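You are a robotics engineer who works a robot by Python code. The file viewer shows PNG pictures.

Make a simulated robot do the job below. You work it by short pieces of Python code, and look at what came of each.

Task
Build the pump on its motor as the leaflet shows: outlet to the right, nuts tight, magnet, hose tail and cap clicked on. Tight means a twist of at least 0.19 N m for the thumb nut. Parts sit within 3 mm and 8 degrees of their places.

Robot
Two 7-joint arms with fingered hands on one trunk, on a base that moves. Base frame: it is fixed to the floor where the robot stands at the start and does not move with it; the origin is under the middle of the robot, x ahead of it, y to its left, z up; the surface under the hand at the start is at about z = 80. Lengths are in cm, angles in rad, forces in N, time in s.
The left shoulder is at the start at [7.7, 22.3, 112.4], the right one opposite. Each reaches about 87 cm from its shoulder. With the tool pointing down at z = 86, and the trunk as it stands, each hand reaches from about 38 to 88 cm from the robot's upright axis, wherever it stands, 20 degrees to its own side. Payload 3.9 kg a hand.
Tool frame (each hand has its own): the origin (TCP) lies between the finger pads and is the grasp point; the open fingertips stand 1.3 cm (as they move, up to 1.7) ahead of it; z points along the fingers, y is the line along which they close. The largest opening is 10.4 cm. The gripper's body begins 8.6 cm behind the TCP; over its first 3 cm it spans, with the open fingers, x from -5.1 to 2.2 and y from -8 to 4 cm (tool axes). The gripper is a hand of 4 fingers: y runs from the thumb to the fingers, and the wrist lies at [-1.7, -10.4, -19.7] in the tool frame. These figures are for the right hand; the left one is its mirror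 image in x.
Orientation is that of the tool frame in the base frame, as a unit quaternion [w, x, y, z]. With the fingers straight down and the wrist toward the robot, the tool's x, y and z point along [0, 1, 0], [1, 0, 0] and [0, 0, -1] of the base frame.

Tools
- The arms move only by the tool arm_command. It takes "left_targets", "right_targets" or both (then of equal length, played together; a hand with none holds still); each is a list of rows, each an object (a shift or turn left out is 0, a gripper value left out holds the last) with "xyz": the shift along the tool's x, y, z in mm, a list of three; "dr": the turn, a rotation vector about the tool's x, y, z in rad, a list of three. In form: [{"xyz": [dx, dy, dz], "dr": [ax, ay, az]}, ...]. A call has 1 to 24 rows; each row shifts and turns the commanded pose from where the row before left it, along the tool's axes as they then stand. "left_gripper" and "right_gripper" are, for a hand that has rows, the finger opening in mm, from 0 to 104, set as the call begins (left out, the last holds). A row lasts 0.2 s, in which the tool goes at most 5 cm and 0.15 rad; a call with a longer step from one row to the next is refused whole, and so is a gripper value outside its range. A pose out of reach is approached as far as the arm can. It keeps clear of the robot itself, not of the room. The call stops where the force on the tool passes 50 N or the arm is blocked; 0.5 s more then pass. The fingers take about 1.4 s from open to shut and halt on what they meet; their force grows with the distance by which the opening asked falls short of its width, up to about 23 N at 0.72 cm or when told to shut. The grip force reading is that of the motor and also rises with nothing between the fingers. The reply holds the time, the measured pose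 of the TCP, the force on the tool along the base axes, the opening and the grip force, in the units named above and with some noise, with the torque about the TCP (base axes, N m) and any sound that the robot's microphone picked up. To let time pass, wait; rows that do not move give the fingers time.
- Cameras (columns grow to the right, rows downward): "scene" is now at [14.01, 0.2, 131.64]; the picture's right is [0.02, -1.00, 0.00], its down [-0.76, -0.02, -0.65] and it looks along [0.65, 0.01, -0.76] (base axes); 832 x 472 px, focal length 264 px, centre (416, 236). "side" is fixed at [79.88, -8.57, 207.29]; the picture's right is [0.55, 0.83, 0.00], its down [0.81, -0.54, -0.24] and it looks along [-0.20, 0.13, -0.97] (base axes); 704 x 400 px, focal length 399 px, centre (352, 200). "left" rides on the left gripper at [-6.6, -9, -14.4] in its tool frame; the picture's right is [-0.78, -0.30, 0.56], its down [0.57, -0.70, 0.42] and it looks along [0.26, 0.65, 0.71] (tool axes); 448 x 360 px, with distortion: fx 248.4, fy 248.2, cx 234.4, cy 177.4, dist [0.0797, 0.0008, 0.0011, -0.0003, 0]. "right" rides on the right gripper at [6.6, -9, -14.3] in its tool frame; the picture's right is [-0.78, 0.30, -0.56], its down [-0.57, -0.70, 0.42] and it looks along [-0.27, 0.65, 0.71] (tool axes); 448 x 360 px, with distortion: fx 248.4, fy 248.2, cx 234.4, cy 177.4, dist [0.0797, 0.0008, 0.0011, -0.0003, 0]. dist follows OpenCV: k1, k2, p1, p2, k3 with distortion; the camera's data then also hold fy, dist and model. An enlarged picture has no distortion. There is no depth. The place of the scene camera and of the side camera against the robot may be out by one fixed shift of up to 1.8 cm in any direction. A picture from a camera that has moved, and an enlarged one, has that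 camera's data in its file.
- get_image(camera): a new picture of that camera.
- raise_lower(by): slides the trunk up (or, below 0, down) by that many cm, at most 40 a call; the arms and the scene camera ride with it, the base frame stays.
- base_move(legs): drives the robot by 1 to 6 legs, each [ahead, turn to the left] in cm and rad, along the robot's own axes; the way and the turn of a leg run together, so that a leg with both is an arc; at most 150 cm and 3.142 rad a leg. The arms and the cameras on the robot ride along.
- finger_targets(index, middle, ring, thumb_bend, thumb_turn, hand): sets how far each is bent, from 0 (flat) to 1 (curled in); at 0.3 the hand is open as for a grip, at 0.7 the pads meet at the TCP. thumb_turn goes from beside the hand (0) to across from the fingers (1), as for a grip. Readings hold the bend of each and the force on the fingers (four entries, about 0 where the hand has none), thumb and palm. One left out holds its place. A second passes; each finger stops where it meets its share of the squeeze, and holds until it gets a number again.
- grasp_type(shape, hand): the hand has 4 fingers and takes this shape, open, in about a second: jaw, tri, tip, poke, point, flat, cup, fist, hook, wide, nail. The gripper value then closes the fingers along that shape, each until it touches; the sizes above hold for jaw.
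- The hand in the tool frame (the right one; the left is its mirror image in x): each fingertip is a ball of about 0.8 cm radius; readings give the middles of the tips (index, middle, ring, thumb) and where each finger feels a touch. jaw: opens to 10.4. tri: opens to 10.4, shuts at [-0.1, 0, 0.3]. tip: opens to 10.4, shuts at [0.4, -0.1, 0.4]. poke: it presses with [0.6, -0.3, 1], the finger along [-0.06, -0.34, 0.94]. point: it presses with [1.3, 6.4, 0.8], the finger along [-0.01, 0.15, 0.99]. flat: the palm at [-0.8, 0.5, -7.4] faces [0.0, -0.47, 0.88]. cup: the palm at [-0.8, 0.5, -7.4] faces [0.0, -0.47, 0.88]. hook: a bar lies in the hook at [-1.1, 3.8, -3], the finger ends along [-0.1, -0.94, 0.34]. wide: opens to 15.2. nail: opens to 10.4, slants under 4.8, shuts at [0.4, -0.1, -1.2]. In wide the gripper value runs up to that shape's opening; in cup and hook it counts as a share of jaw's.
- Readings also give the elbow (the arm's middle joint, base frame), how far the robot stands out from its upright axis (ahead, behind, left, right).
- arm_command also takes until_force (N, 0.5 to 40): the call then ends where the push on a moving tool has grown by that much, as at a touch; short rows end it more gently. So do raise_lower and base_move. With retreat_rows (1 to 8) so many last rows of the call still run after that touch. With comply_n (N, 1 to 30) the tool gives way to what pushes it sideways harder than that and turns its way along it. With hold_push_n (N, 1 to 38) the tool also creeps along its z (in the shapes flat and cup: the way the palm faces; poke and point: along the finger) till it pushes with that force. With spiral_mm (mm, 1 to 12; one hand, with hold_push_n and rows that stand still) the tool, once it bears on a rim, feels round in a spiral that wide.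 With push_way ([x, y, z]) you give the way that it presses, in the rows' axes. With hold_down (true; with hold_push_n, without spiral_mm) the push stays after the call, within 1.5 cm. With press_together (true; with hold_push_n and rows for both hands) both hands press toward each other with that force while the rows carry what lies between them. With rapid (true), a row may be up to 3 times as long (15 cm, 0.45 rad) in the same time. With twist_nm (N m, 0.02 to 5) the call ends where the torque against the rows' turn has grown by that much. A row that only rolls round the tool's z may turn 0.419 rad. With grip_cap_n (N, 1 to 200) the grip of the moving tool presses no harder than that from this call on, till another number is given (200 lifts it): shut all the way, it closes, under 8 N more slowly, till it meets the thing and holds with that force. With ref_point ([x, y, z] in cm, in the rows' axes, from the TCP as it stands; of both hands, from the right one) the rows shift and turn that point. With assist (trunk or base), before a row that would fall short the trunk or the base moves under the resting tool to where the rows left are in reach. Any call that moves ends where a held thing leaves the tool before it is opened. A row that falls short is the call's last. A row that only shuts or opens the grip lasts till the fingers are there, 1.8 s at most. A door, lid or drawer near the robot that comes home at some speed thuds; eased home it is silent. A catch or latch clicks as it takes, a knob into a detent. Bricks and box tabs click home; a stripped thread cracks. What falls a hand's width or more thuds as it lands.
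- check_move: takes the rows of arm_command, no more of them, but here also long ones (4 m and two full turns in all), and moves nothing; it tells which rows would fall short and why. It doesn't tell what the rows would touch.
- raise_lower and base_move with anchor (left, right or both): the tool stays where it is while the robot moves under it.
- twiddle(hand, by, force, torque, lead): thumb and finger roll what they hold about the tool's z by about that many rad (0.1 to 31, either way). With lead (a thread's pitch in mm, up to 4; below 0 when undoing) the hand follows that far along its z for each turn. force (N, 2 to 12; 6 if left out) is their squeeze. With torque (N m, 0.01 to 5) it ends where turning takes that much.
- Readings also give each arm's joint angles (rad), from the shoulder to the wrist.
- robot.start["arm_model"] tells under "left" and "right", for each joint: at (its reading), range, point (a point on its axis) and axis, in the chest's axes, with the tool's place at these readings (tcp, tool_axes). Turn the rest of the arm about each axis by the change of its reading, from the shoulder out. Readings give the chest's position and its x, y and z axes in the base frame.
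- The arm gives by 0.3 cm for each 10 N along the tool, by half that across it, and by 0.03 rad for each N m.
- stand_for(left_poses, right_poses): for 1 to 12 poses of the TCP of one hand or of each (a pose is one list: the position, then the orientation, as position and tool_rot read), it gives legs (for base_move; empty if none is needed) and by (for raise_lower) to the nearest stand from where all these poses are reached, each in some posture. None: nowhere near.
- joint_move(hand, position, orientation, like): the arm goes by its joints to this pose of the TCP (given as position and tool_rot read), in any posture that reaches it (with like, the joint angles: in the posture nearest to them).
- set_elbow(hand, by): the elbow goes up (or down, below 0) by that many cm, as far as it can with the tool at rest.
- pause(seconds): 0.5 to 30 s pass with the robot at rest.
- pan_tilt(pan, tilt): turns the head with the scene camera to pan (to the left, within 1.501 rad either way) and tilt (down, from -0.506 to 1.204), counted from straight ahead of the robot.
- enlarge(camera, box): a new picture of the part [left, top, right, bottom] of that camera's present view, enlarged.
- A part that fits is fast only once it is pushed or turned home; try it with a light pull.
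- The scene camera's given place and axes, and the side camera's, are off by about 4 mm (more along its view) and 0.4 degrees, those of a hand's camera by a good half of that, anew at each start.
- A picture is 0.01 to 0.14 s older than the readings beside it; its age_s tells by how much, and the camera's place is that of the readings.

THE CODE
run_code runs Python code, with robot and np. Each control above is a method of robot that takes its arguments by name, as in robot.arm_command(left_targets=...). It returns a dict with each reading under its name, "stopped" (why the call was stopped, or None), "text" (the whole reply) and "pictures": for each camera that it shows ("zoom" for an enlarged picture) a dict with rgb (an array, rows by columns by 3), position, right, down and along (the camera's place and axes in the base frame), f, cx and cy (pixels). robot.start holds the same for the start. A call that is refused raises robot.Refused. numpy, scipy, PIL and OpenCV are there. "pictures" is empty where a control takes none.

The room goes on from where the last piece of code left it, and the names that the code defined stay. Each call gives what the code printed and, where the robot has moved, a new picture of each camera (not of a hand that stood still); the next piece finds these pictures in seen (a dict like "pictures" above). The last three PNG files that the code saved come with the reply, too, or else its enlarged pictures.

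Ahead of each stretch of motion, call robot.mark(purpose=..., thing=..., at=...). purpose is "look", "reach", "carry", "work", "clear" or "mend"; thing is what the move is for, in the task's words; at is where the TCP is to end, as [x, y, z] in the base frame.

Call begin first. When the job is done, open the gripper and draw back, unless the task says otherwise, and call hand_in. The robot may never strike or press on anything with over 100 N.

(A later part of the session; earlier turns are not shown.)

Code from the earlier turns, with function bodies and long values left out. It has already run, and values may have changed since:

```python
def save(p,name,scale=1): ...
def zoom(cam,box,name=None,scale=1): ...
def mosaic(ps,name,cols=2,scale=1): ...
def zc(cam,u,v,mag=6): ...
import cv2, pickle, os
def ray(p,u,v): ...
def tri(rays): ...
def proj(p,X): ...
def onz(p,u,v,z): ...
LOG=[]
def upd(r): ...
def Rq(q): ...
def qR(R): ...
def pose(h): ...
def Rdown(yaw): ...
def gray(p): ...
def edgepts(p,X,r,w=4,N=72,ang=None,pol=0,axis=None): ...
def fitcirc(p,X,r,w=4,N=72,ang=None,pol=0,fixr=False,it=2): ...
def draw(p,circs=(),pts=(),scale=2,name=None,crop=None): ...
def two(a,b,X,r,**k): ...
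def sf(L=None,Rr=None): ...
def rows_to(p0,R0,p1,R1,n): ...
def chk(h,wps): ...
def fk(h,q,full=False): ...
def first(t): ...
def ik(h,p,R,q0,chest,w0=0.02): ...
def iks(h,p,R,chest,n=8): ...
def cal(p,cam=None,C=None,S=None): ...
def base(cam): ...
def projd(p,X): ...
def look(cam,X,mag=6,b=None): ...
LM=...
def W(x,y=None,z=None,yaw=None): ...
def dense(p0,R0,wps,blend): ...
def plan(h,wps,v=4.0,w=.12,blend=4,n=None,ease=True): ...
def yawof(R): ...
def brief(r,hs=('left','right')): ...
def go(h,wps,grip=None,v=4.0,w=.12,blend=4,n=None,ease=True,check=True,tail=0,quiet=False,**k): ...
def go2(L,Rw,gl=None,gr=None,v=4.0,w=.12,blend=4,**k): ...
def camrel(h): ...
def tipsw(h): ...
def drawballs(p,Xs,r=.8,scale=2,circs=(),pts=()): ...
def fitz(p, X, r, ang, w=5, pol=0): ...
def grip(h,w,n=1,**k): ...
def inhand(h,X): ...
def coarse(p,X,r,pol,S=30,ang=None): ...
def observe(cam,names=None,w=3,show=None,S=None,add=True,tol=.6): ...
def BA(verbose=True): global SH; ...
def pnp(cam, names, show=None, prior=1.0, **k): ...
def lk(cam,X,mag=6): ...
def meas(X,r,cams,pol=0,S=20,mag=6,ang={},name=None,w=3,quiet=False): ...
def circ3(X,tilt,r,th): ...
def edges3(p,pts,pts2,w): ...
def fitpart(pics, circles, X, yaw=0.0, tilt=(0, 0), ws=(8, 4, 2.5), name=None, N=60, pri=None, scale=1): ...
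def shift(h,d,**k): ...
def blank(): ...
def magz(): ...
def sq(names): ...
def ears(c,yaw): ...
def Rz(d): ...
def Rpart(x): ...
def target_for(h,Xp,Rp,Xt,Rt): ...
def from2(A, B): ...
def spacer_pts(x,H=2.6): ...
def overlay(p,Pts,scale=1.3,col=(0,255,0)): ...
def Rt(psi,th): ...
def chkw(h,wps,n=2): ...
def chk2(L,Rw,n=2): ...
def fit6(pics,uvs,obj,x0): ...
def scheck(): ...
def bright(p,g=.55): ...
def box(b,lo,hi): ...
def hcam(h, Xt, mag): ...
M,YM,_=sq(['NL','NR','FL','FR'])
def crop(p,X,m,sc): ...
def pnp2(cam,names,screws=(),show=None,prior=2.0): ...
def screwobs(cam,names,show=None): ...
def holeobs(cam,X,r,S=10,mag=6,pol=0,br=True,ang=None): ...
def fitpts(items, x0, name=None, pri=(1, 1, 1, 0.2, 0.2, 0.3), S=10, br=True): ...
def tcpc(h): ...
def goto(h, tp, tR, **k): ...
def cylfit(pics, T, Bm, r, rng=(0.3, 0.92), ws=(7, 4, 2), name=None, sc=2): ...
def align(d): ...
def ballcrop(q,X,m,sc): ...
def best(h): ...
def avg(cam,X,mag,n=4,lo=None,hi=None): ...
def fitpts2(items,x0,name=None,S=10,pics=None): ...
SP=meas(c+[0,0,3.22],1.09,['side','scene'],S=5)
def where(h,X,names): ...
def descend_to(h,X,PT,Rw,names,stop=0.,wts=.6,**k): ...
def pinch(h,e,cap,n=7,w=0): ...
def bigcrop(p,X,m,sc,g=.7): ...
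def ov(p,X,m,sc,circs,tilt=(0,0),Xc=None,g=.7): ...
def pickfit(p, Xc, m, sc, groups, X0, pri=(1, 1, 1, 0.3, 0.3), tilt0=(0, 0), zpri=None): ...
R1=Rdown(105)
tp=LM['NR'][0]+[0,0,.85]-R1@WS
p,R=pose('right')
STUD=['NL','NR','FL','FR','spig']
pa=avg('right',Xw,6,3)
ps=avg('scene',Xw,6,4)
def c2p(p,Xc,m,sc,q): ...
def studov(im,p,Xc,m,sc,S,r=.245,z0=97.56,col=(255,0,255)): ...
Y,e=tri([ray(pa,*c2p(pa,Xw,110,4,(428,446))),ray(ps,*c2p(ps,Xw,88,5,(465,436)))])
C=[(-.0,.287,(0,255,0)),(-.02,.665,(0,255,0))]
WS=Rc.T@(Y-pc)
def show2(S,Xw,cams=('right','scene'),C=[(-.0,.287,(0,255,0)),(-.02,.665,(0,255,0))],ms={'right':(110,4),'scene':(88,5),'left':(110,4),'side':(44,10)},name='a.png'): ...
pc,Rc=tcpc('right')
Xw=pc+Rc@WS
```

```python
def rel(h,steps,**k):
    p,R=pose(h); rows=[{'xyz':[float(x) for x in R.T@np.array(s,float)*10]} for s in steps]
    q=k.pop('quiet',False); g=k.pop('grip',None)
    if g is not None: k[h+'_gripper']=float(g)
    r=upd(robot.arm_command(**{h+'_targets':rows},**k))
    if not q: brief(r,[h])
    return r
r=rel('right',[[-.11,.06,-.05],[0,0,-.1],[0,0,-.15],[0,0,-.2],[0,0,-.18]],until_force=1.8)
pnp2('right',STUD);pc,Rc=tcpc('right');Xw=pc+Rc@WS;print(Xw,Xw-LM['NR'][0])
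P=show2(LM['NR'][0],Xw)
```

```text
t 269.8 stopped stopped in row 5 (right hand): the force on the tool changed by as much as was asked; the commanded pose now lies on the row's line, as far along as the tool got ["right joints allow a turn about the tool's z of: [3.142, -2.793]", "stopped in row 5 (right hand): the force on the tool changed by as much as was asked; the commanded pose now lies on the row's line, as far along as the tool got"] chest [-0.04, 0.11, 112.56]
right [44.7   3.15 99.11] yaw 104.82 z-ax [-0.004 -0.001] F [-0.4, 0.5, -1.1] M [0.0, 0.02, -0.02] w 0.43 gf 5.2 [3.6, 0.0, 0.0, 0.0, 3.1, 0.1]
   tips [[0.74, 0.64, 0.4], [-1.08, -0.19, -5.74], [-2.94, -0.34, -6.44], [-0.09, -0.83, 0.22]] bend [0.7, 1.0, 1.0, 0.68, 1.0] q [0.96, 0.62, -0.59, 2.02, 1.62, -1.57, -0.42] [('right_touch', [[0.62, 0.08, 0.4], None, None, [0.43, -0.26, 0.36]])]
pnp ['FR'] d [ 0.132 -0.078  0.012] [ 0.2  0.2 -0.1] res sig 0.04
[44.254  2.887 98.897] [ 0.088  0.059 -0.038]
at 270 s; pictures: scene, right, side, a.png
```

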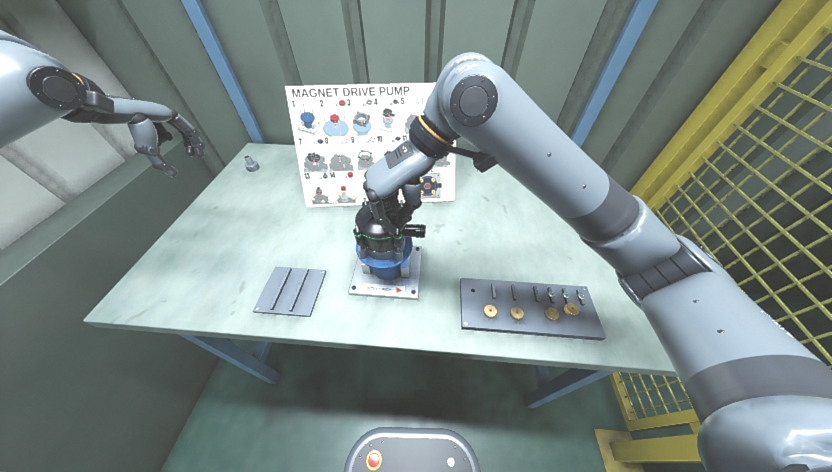

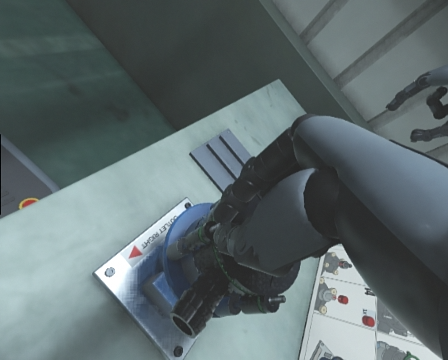

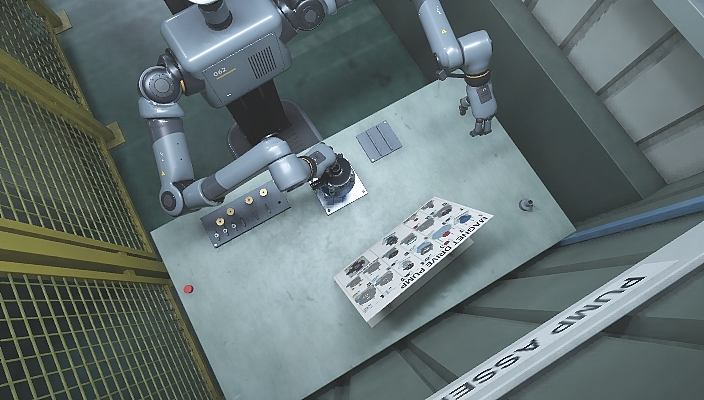

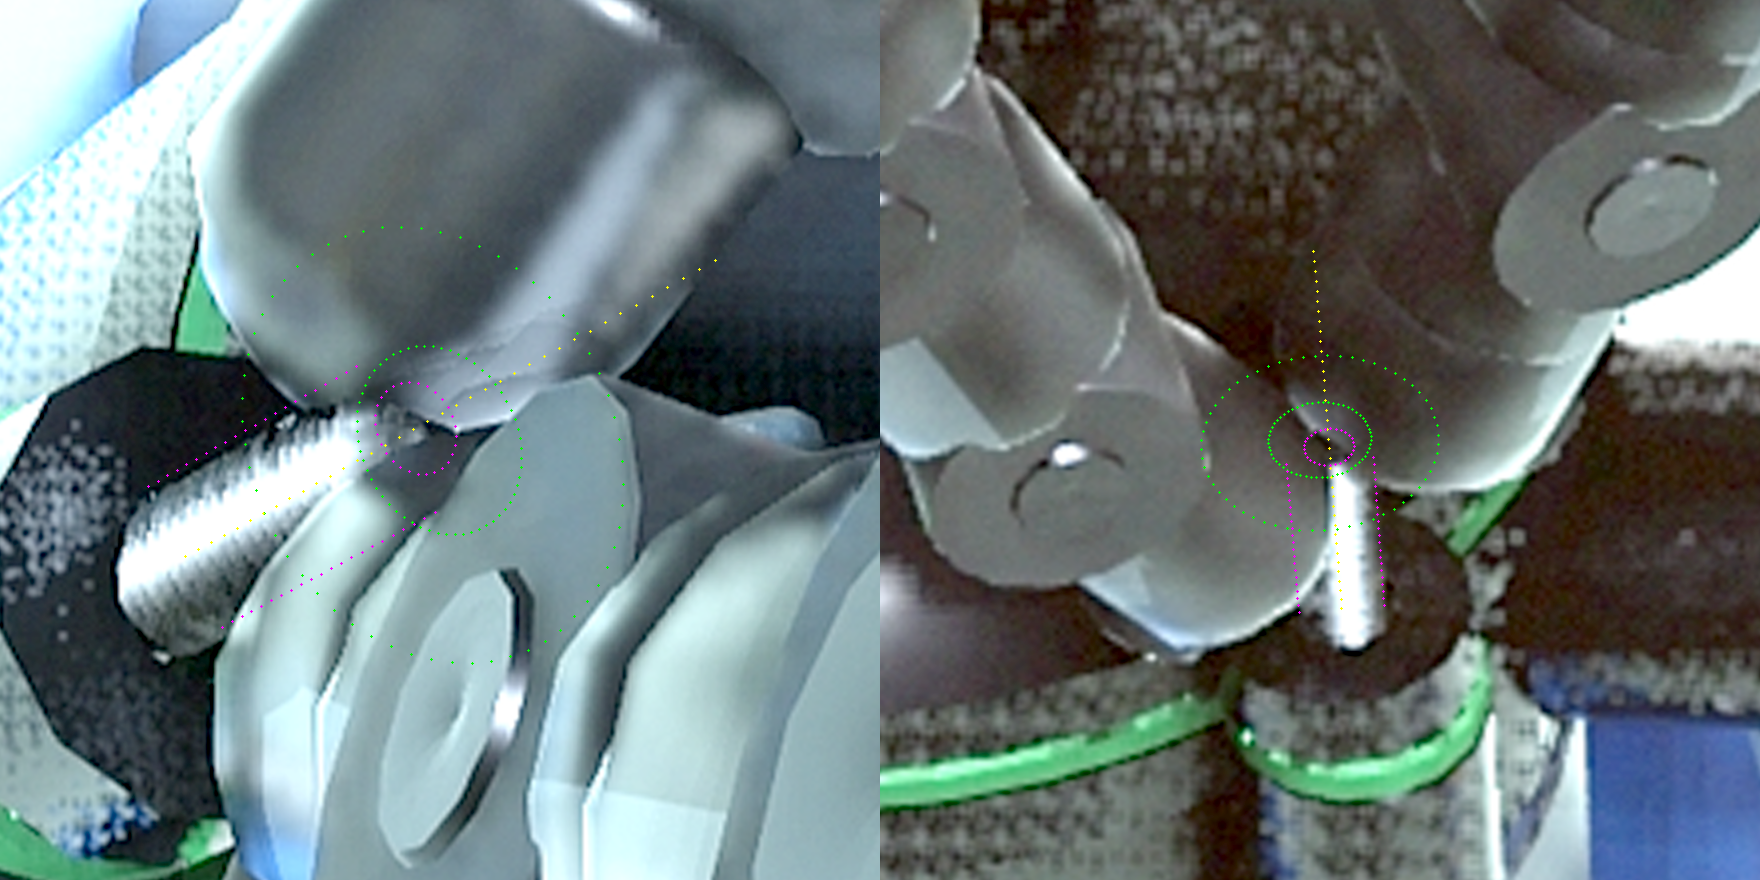

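```python
print(LOG[-1].get('heard'),[l for l in r['text'].split('\n') if 'heard' in l or 'sound' in l])
A=lk('scene',M+[0,0,-6],2.5);B=lk('side',M+[0,0,-6],4);C_=lk('right',M+[0,0,-1],1.6);D=lk('left',M+[0,0,-5],4)
mosaic([A,B,bright(C_),D],'a.png',2)
```

```text
None []
at 270 s; pictures: a.png
```

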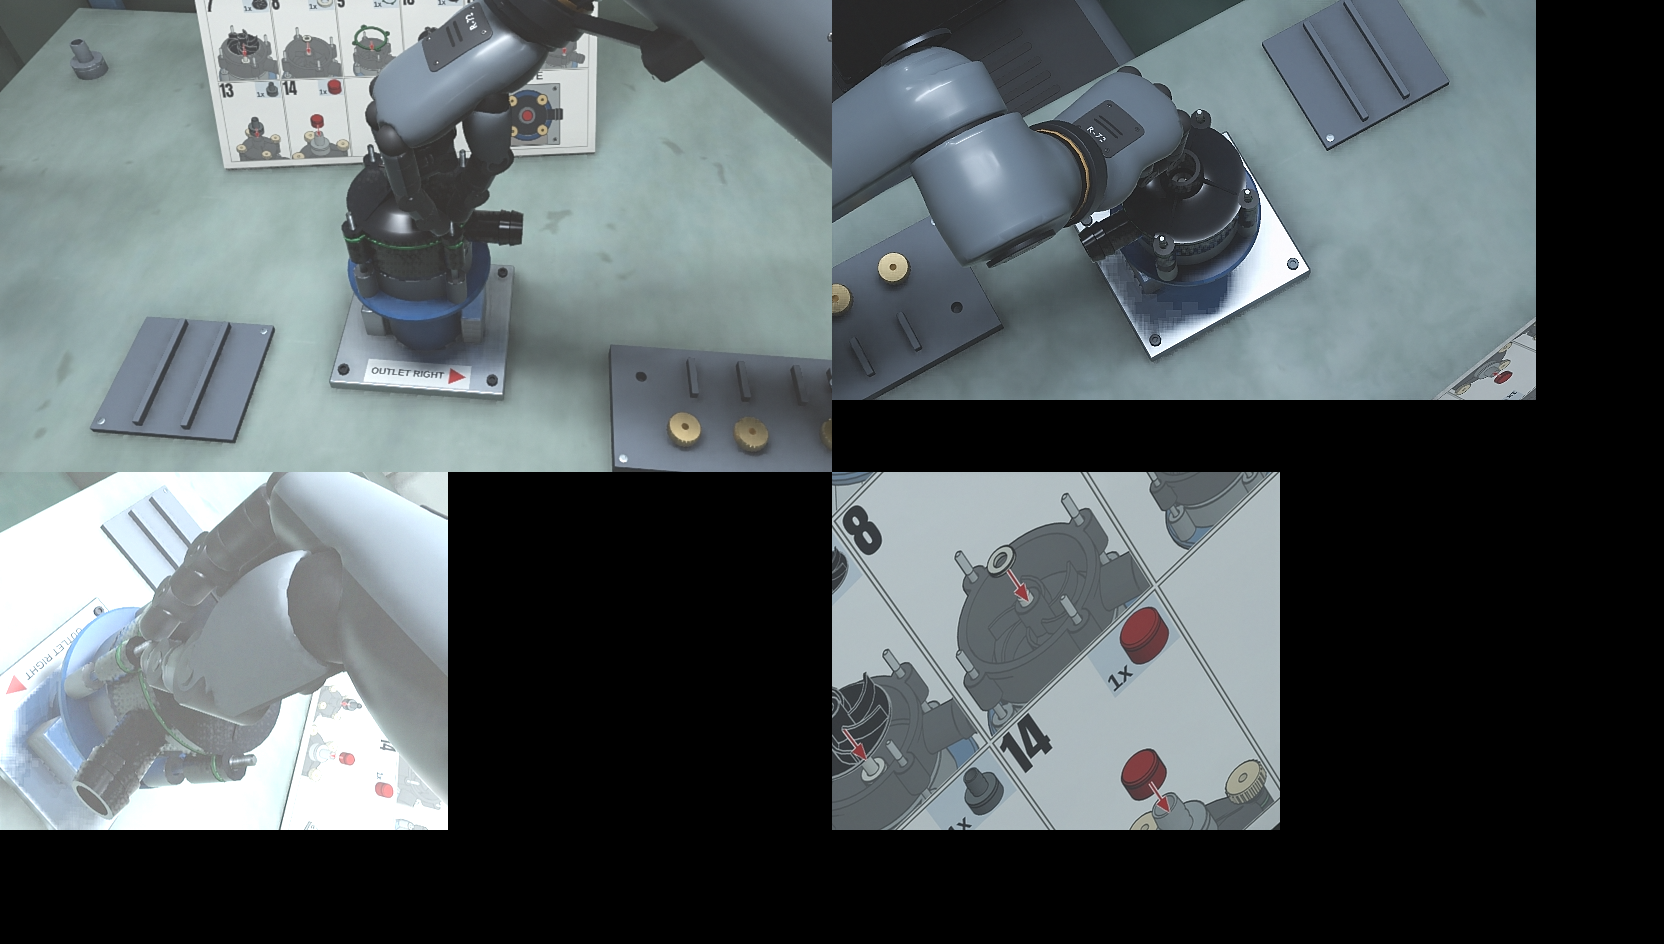

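```python
pr=P['right'];uv=c2p(pr,Xw,110,4,(770,425));o,d=ray(pr,*uv)[:2] if len(ray(pr,*uv))>=2 else None
print(o,d)
for z in (101,100.5,100,99.5,99,98.5,98): 
    X=o+d*(z-o[2])/d[2];print(z,X,Rc.T@(X-pc),np.linalg.norm((X-M)[:2]))
X=o+d*(99.5-o[2])/d[2]
a=avg('right',X,6,6);s=avg('scene',X,6,6);t=avg('side',X,6,6)
mosaic([bigcrop(a,X,150,3),bigcrop(s,X,150,3),bigcrop(t,X,100,4.5)],'a.png',2)
```

```text
[ 40.745  -7.327 113.44 ] [ 0.229  0.592 -0.773]
101 [ 44.427   2.208 101.   ] [ 0.368 -0.901 -1.953] 5.147337889295384
100.5 [ 44.575   2.591 100.5  ] [ 0.126 -0.568 -1.453] 4.764397333180181
100 [ 44.723   2.975 100.   ] [-0.115 -0.235 -0.954] 4.386506018879826
99.5 [44.871  3.358 99.5  ] [-0.357  0.097 -0.454] 4.015089869771225
99 [45.019  3.741 99.   ] [-0.599  0.43   0.045] 3.6521249669782754
98.5 [45.167  4.124 98.5  ] [-0.841  0.763  0.545] 3.3004007923173027
98 [45.315  4.508 98.   ] [-1.083  1.095  1.045] 2.9639218122020856
at 270 s; pictures: a.png
```

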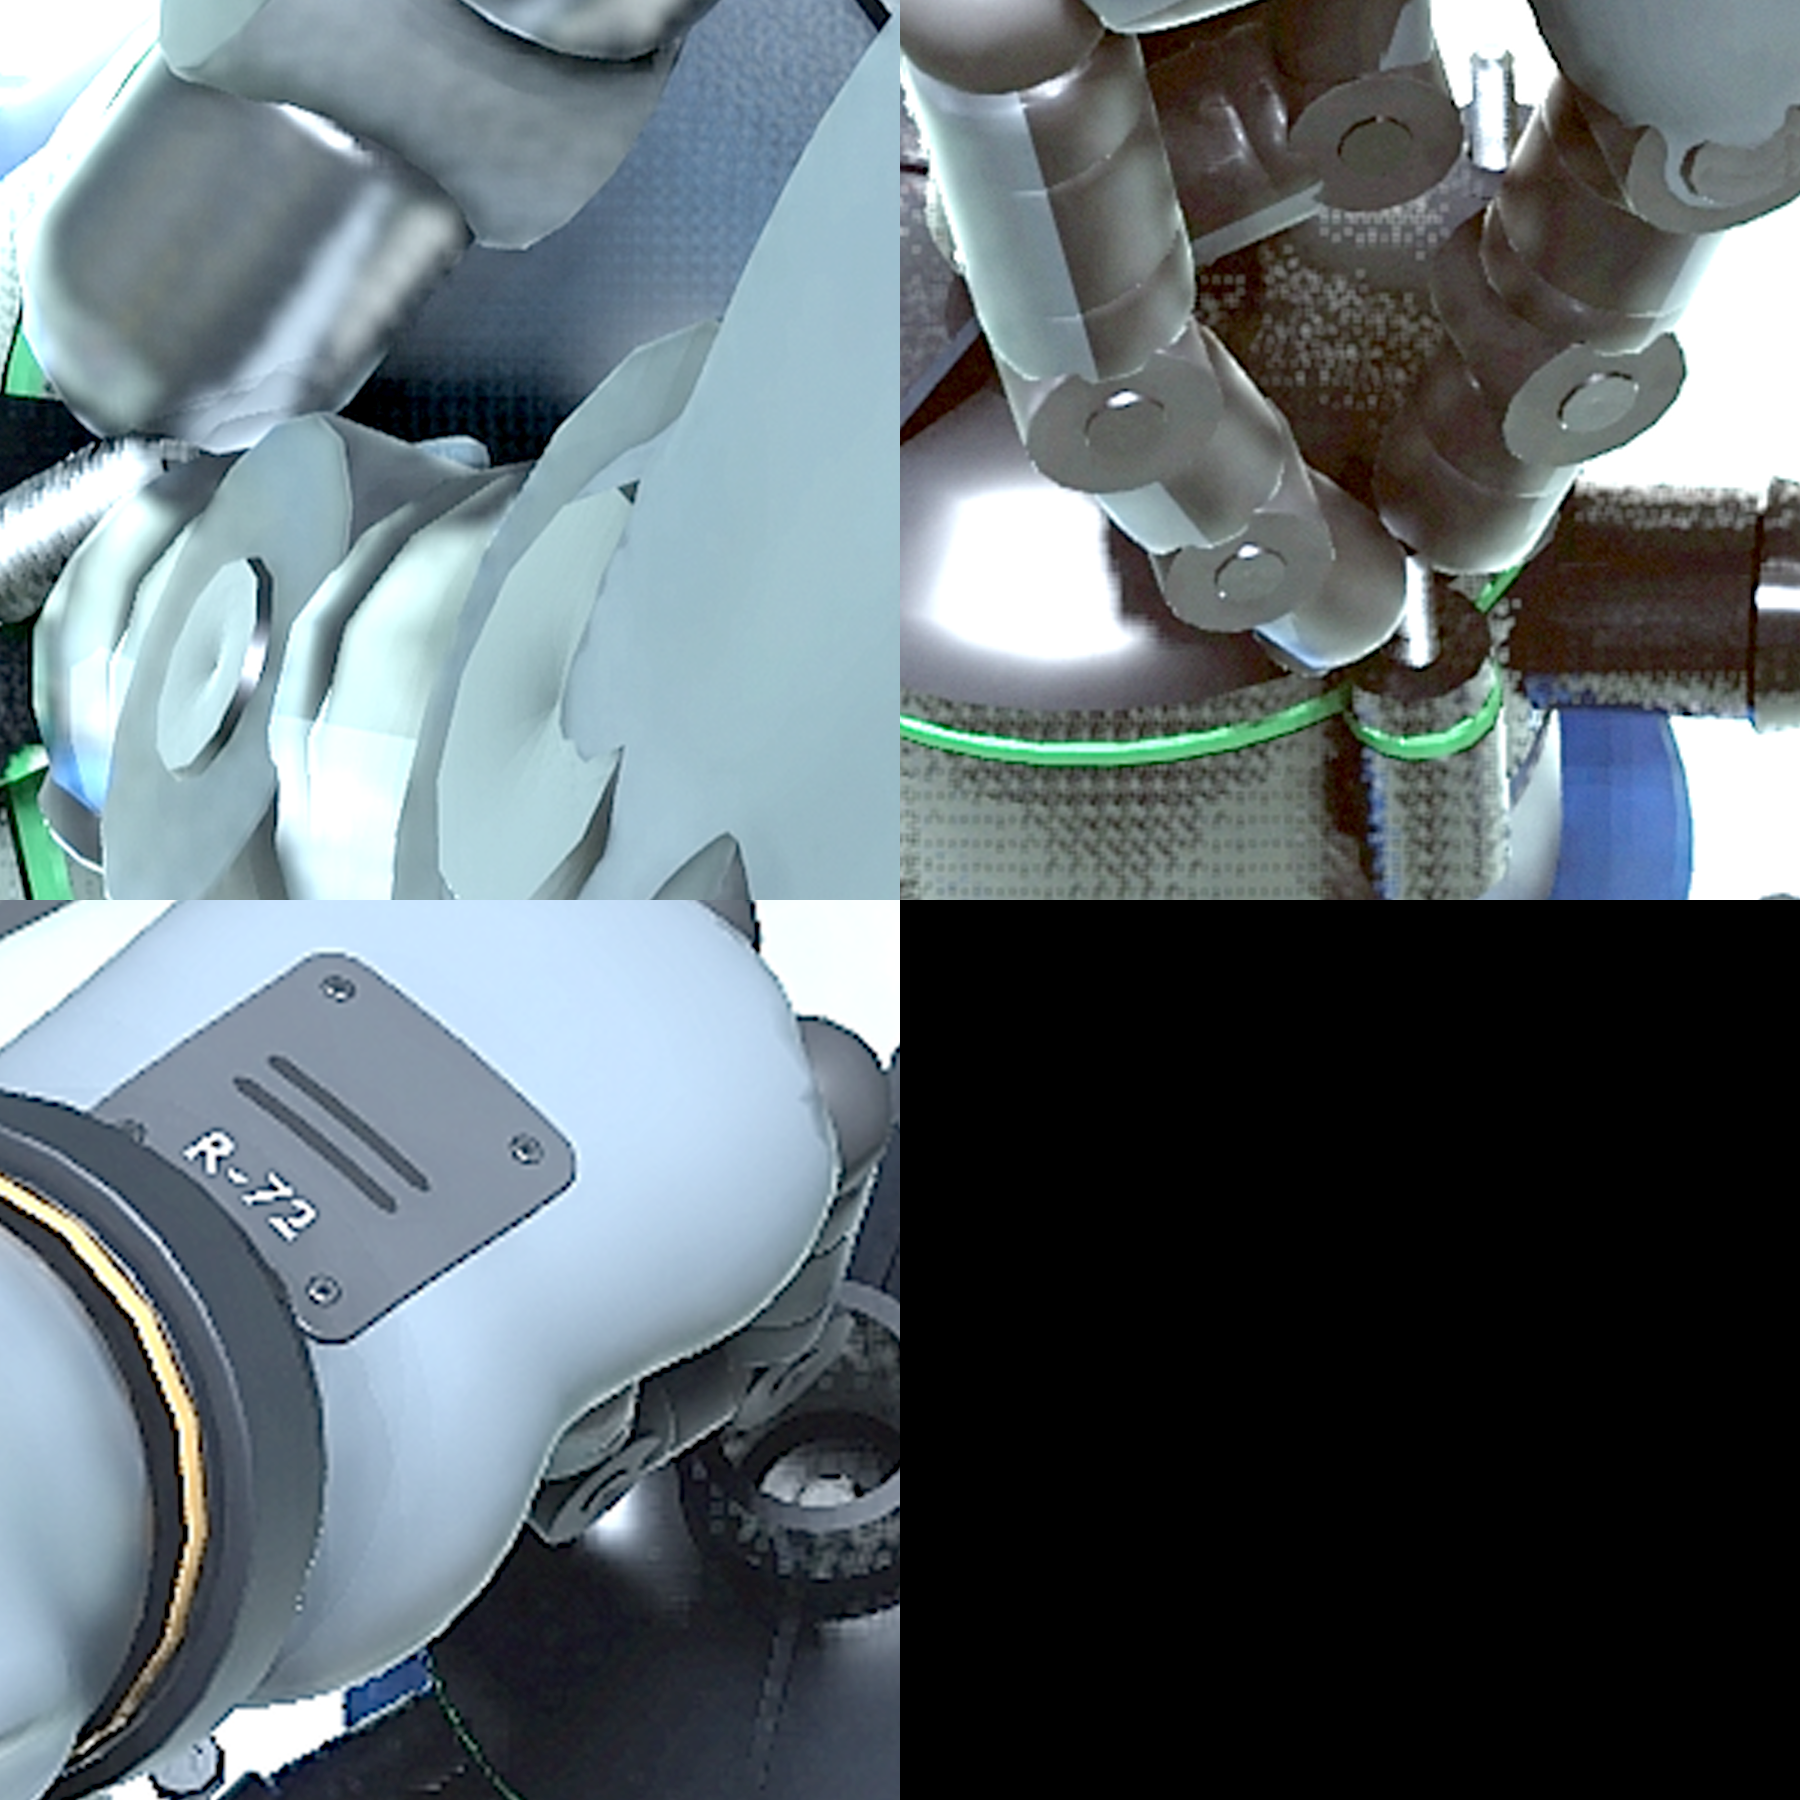

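```python
def tiles(cam,box,mag):
    b=base(cam);H,W_=b['rgb'].shape[:2];w,h=W_/mag,H/mag;x0,y0,x1,y1=box
    nx=int(np.ceil((x1-x0)/w));ny=int(np.ceil((y1-y0)/h));out=[]
    for j in range(ny):
        for i in range(nx):
            l=min(x0+i*w,W_-w);t=min(y0+j*h,H-h)
            out.append(robot.enlarge(camera=cam,box=[l,t,l+w,t+h])['pictures']['zoom']['rgb'])
    return out,nx
o,nx=tiles('side',(130,60,590,400),3);mosaic(o,'a.png',nx)
o,nx=tiles('scene',(60,130,720,472),2.5);mosaic(o,'b.png',nx)
```

```text
at 270 s; pictures: a.png, b.png
```

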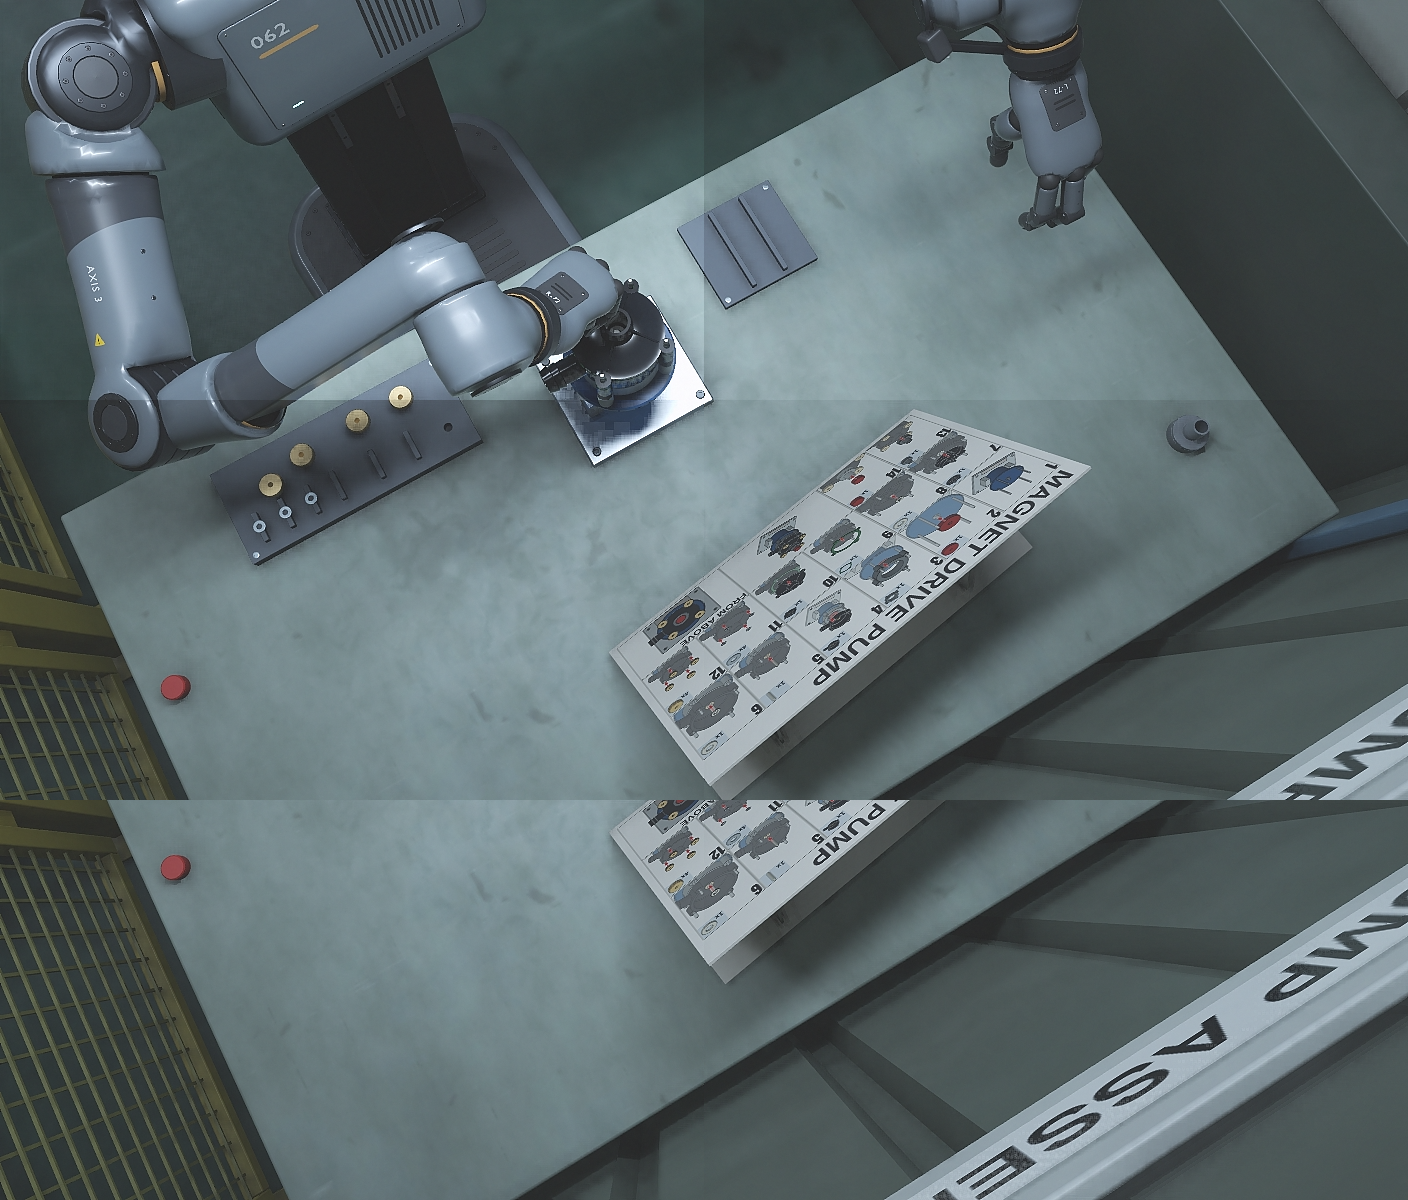

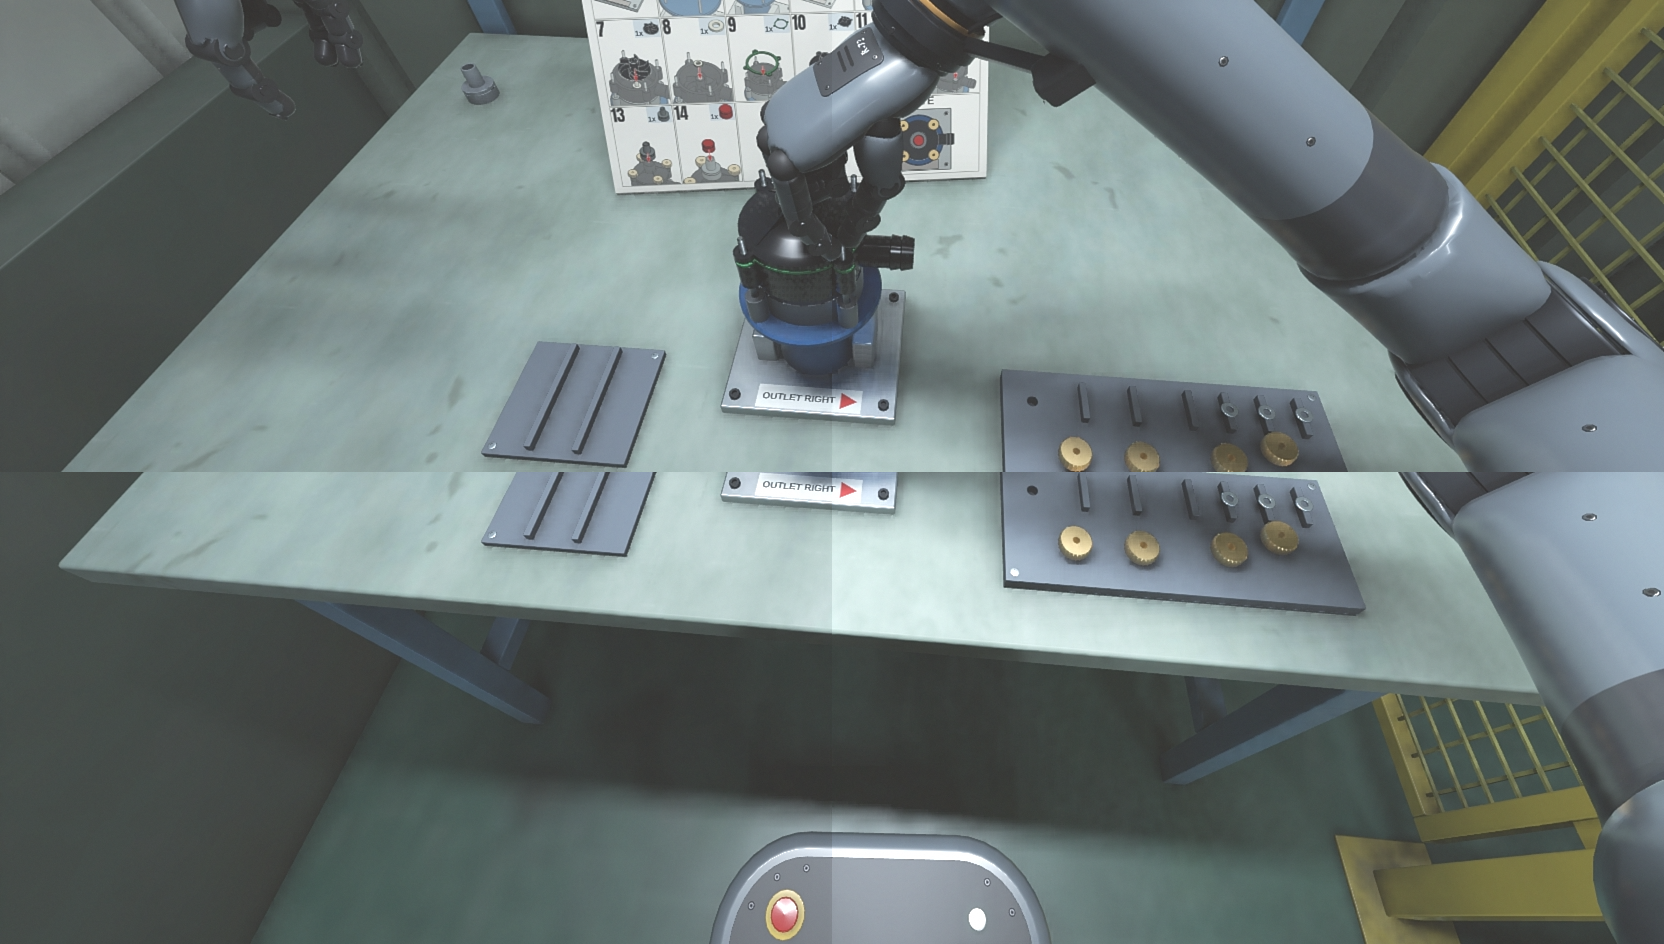

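```python
def gam(im,g=.6,hi=200): return (255*np.clip(im.astype(float)/hi,0,1)**g).astype(np.uint8)
o,nx=tiles('right',(80,190,330,360),4);mosaic([gam(i,.7,150) for i in o],'a.png',nx,scale=1.3)
o=[lk('scene',M+[0,0,z],6)['rgb'] for z in (3,-8,-20)]+[lk('side',M+[0,0,-6],6)['rgb']];mosaic([gam(i,.7,220) for i in o],'b.png',2)
```

```text
at 270 s; pictures: a.png, b.png
```

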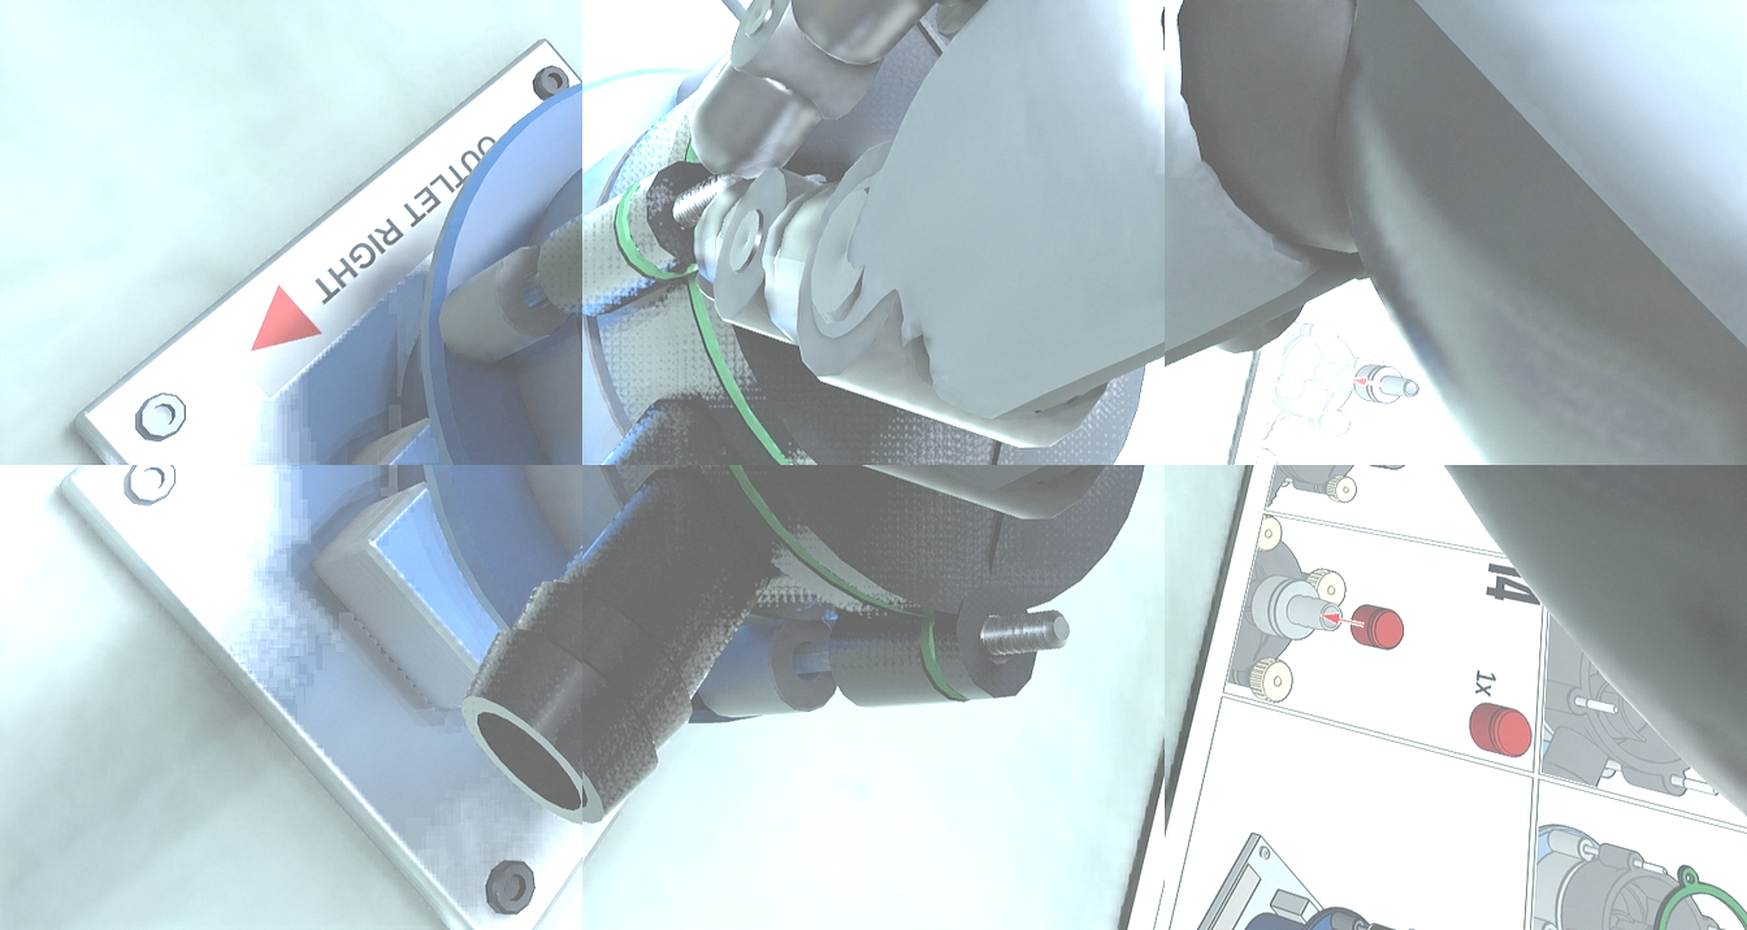

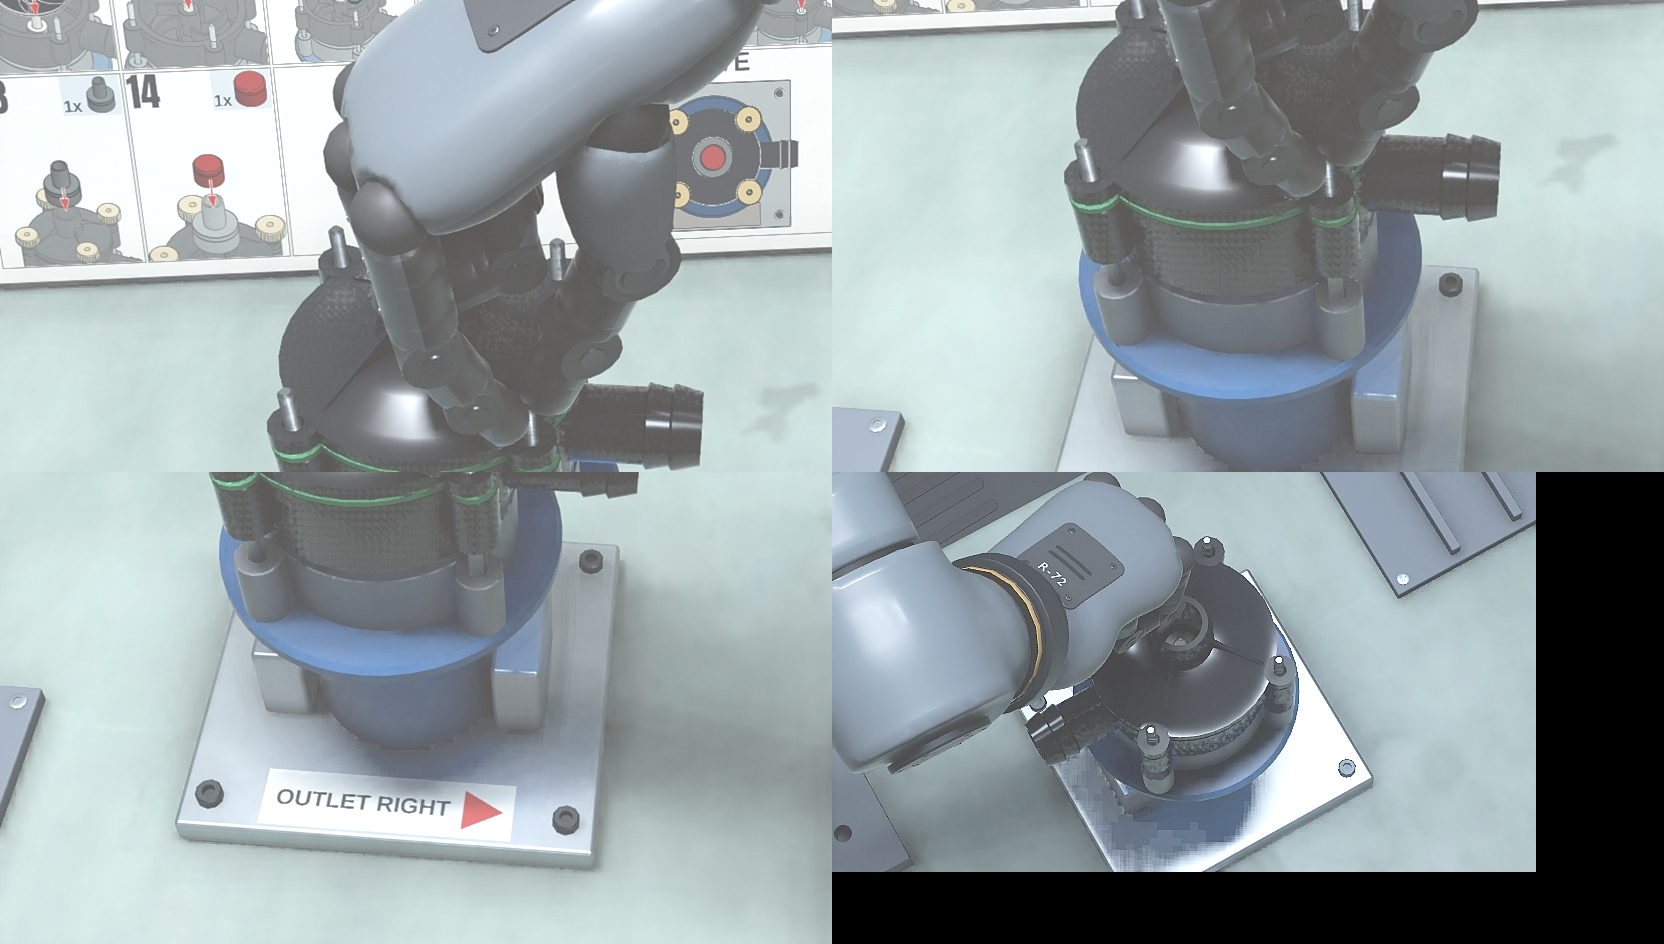

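```python
t=avg('side',SP,6,8,lo=0,hi=170);Xh=pc+Rc@np.array([-1.5,0,-4.5])
s=avg('scene',Xh,6,8,lo=10,hi=130);a=avg('right',pc+Rc@np.array([-1,2,-3]),3,4,lo=5,hi=110)
mosaic([crop(t,SP,50,9),crop(s,Xh,220,2),cv2.resize(a['rgb'],None,fx=2,fy=2)],'a.png',2)
print(robot.get_image(camera='scene')['text'])
```

```text
taken
at 270 s; pictures: a.png
```

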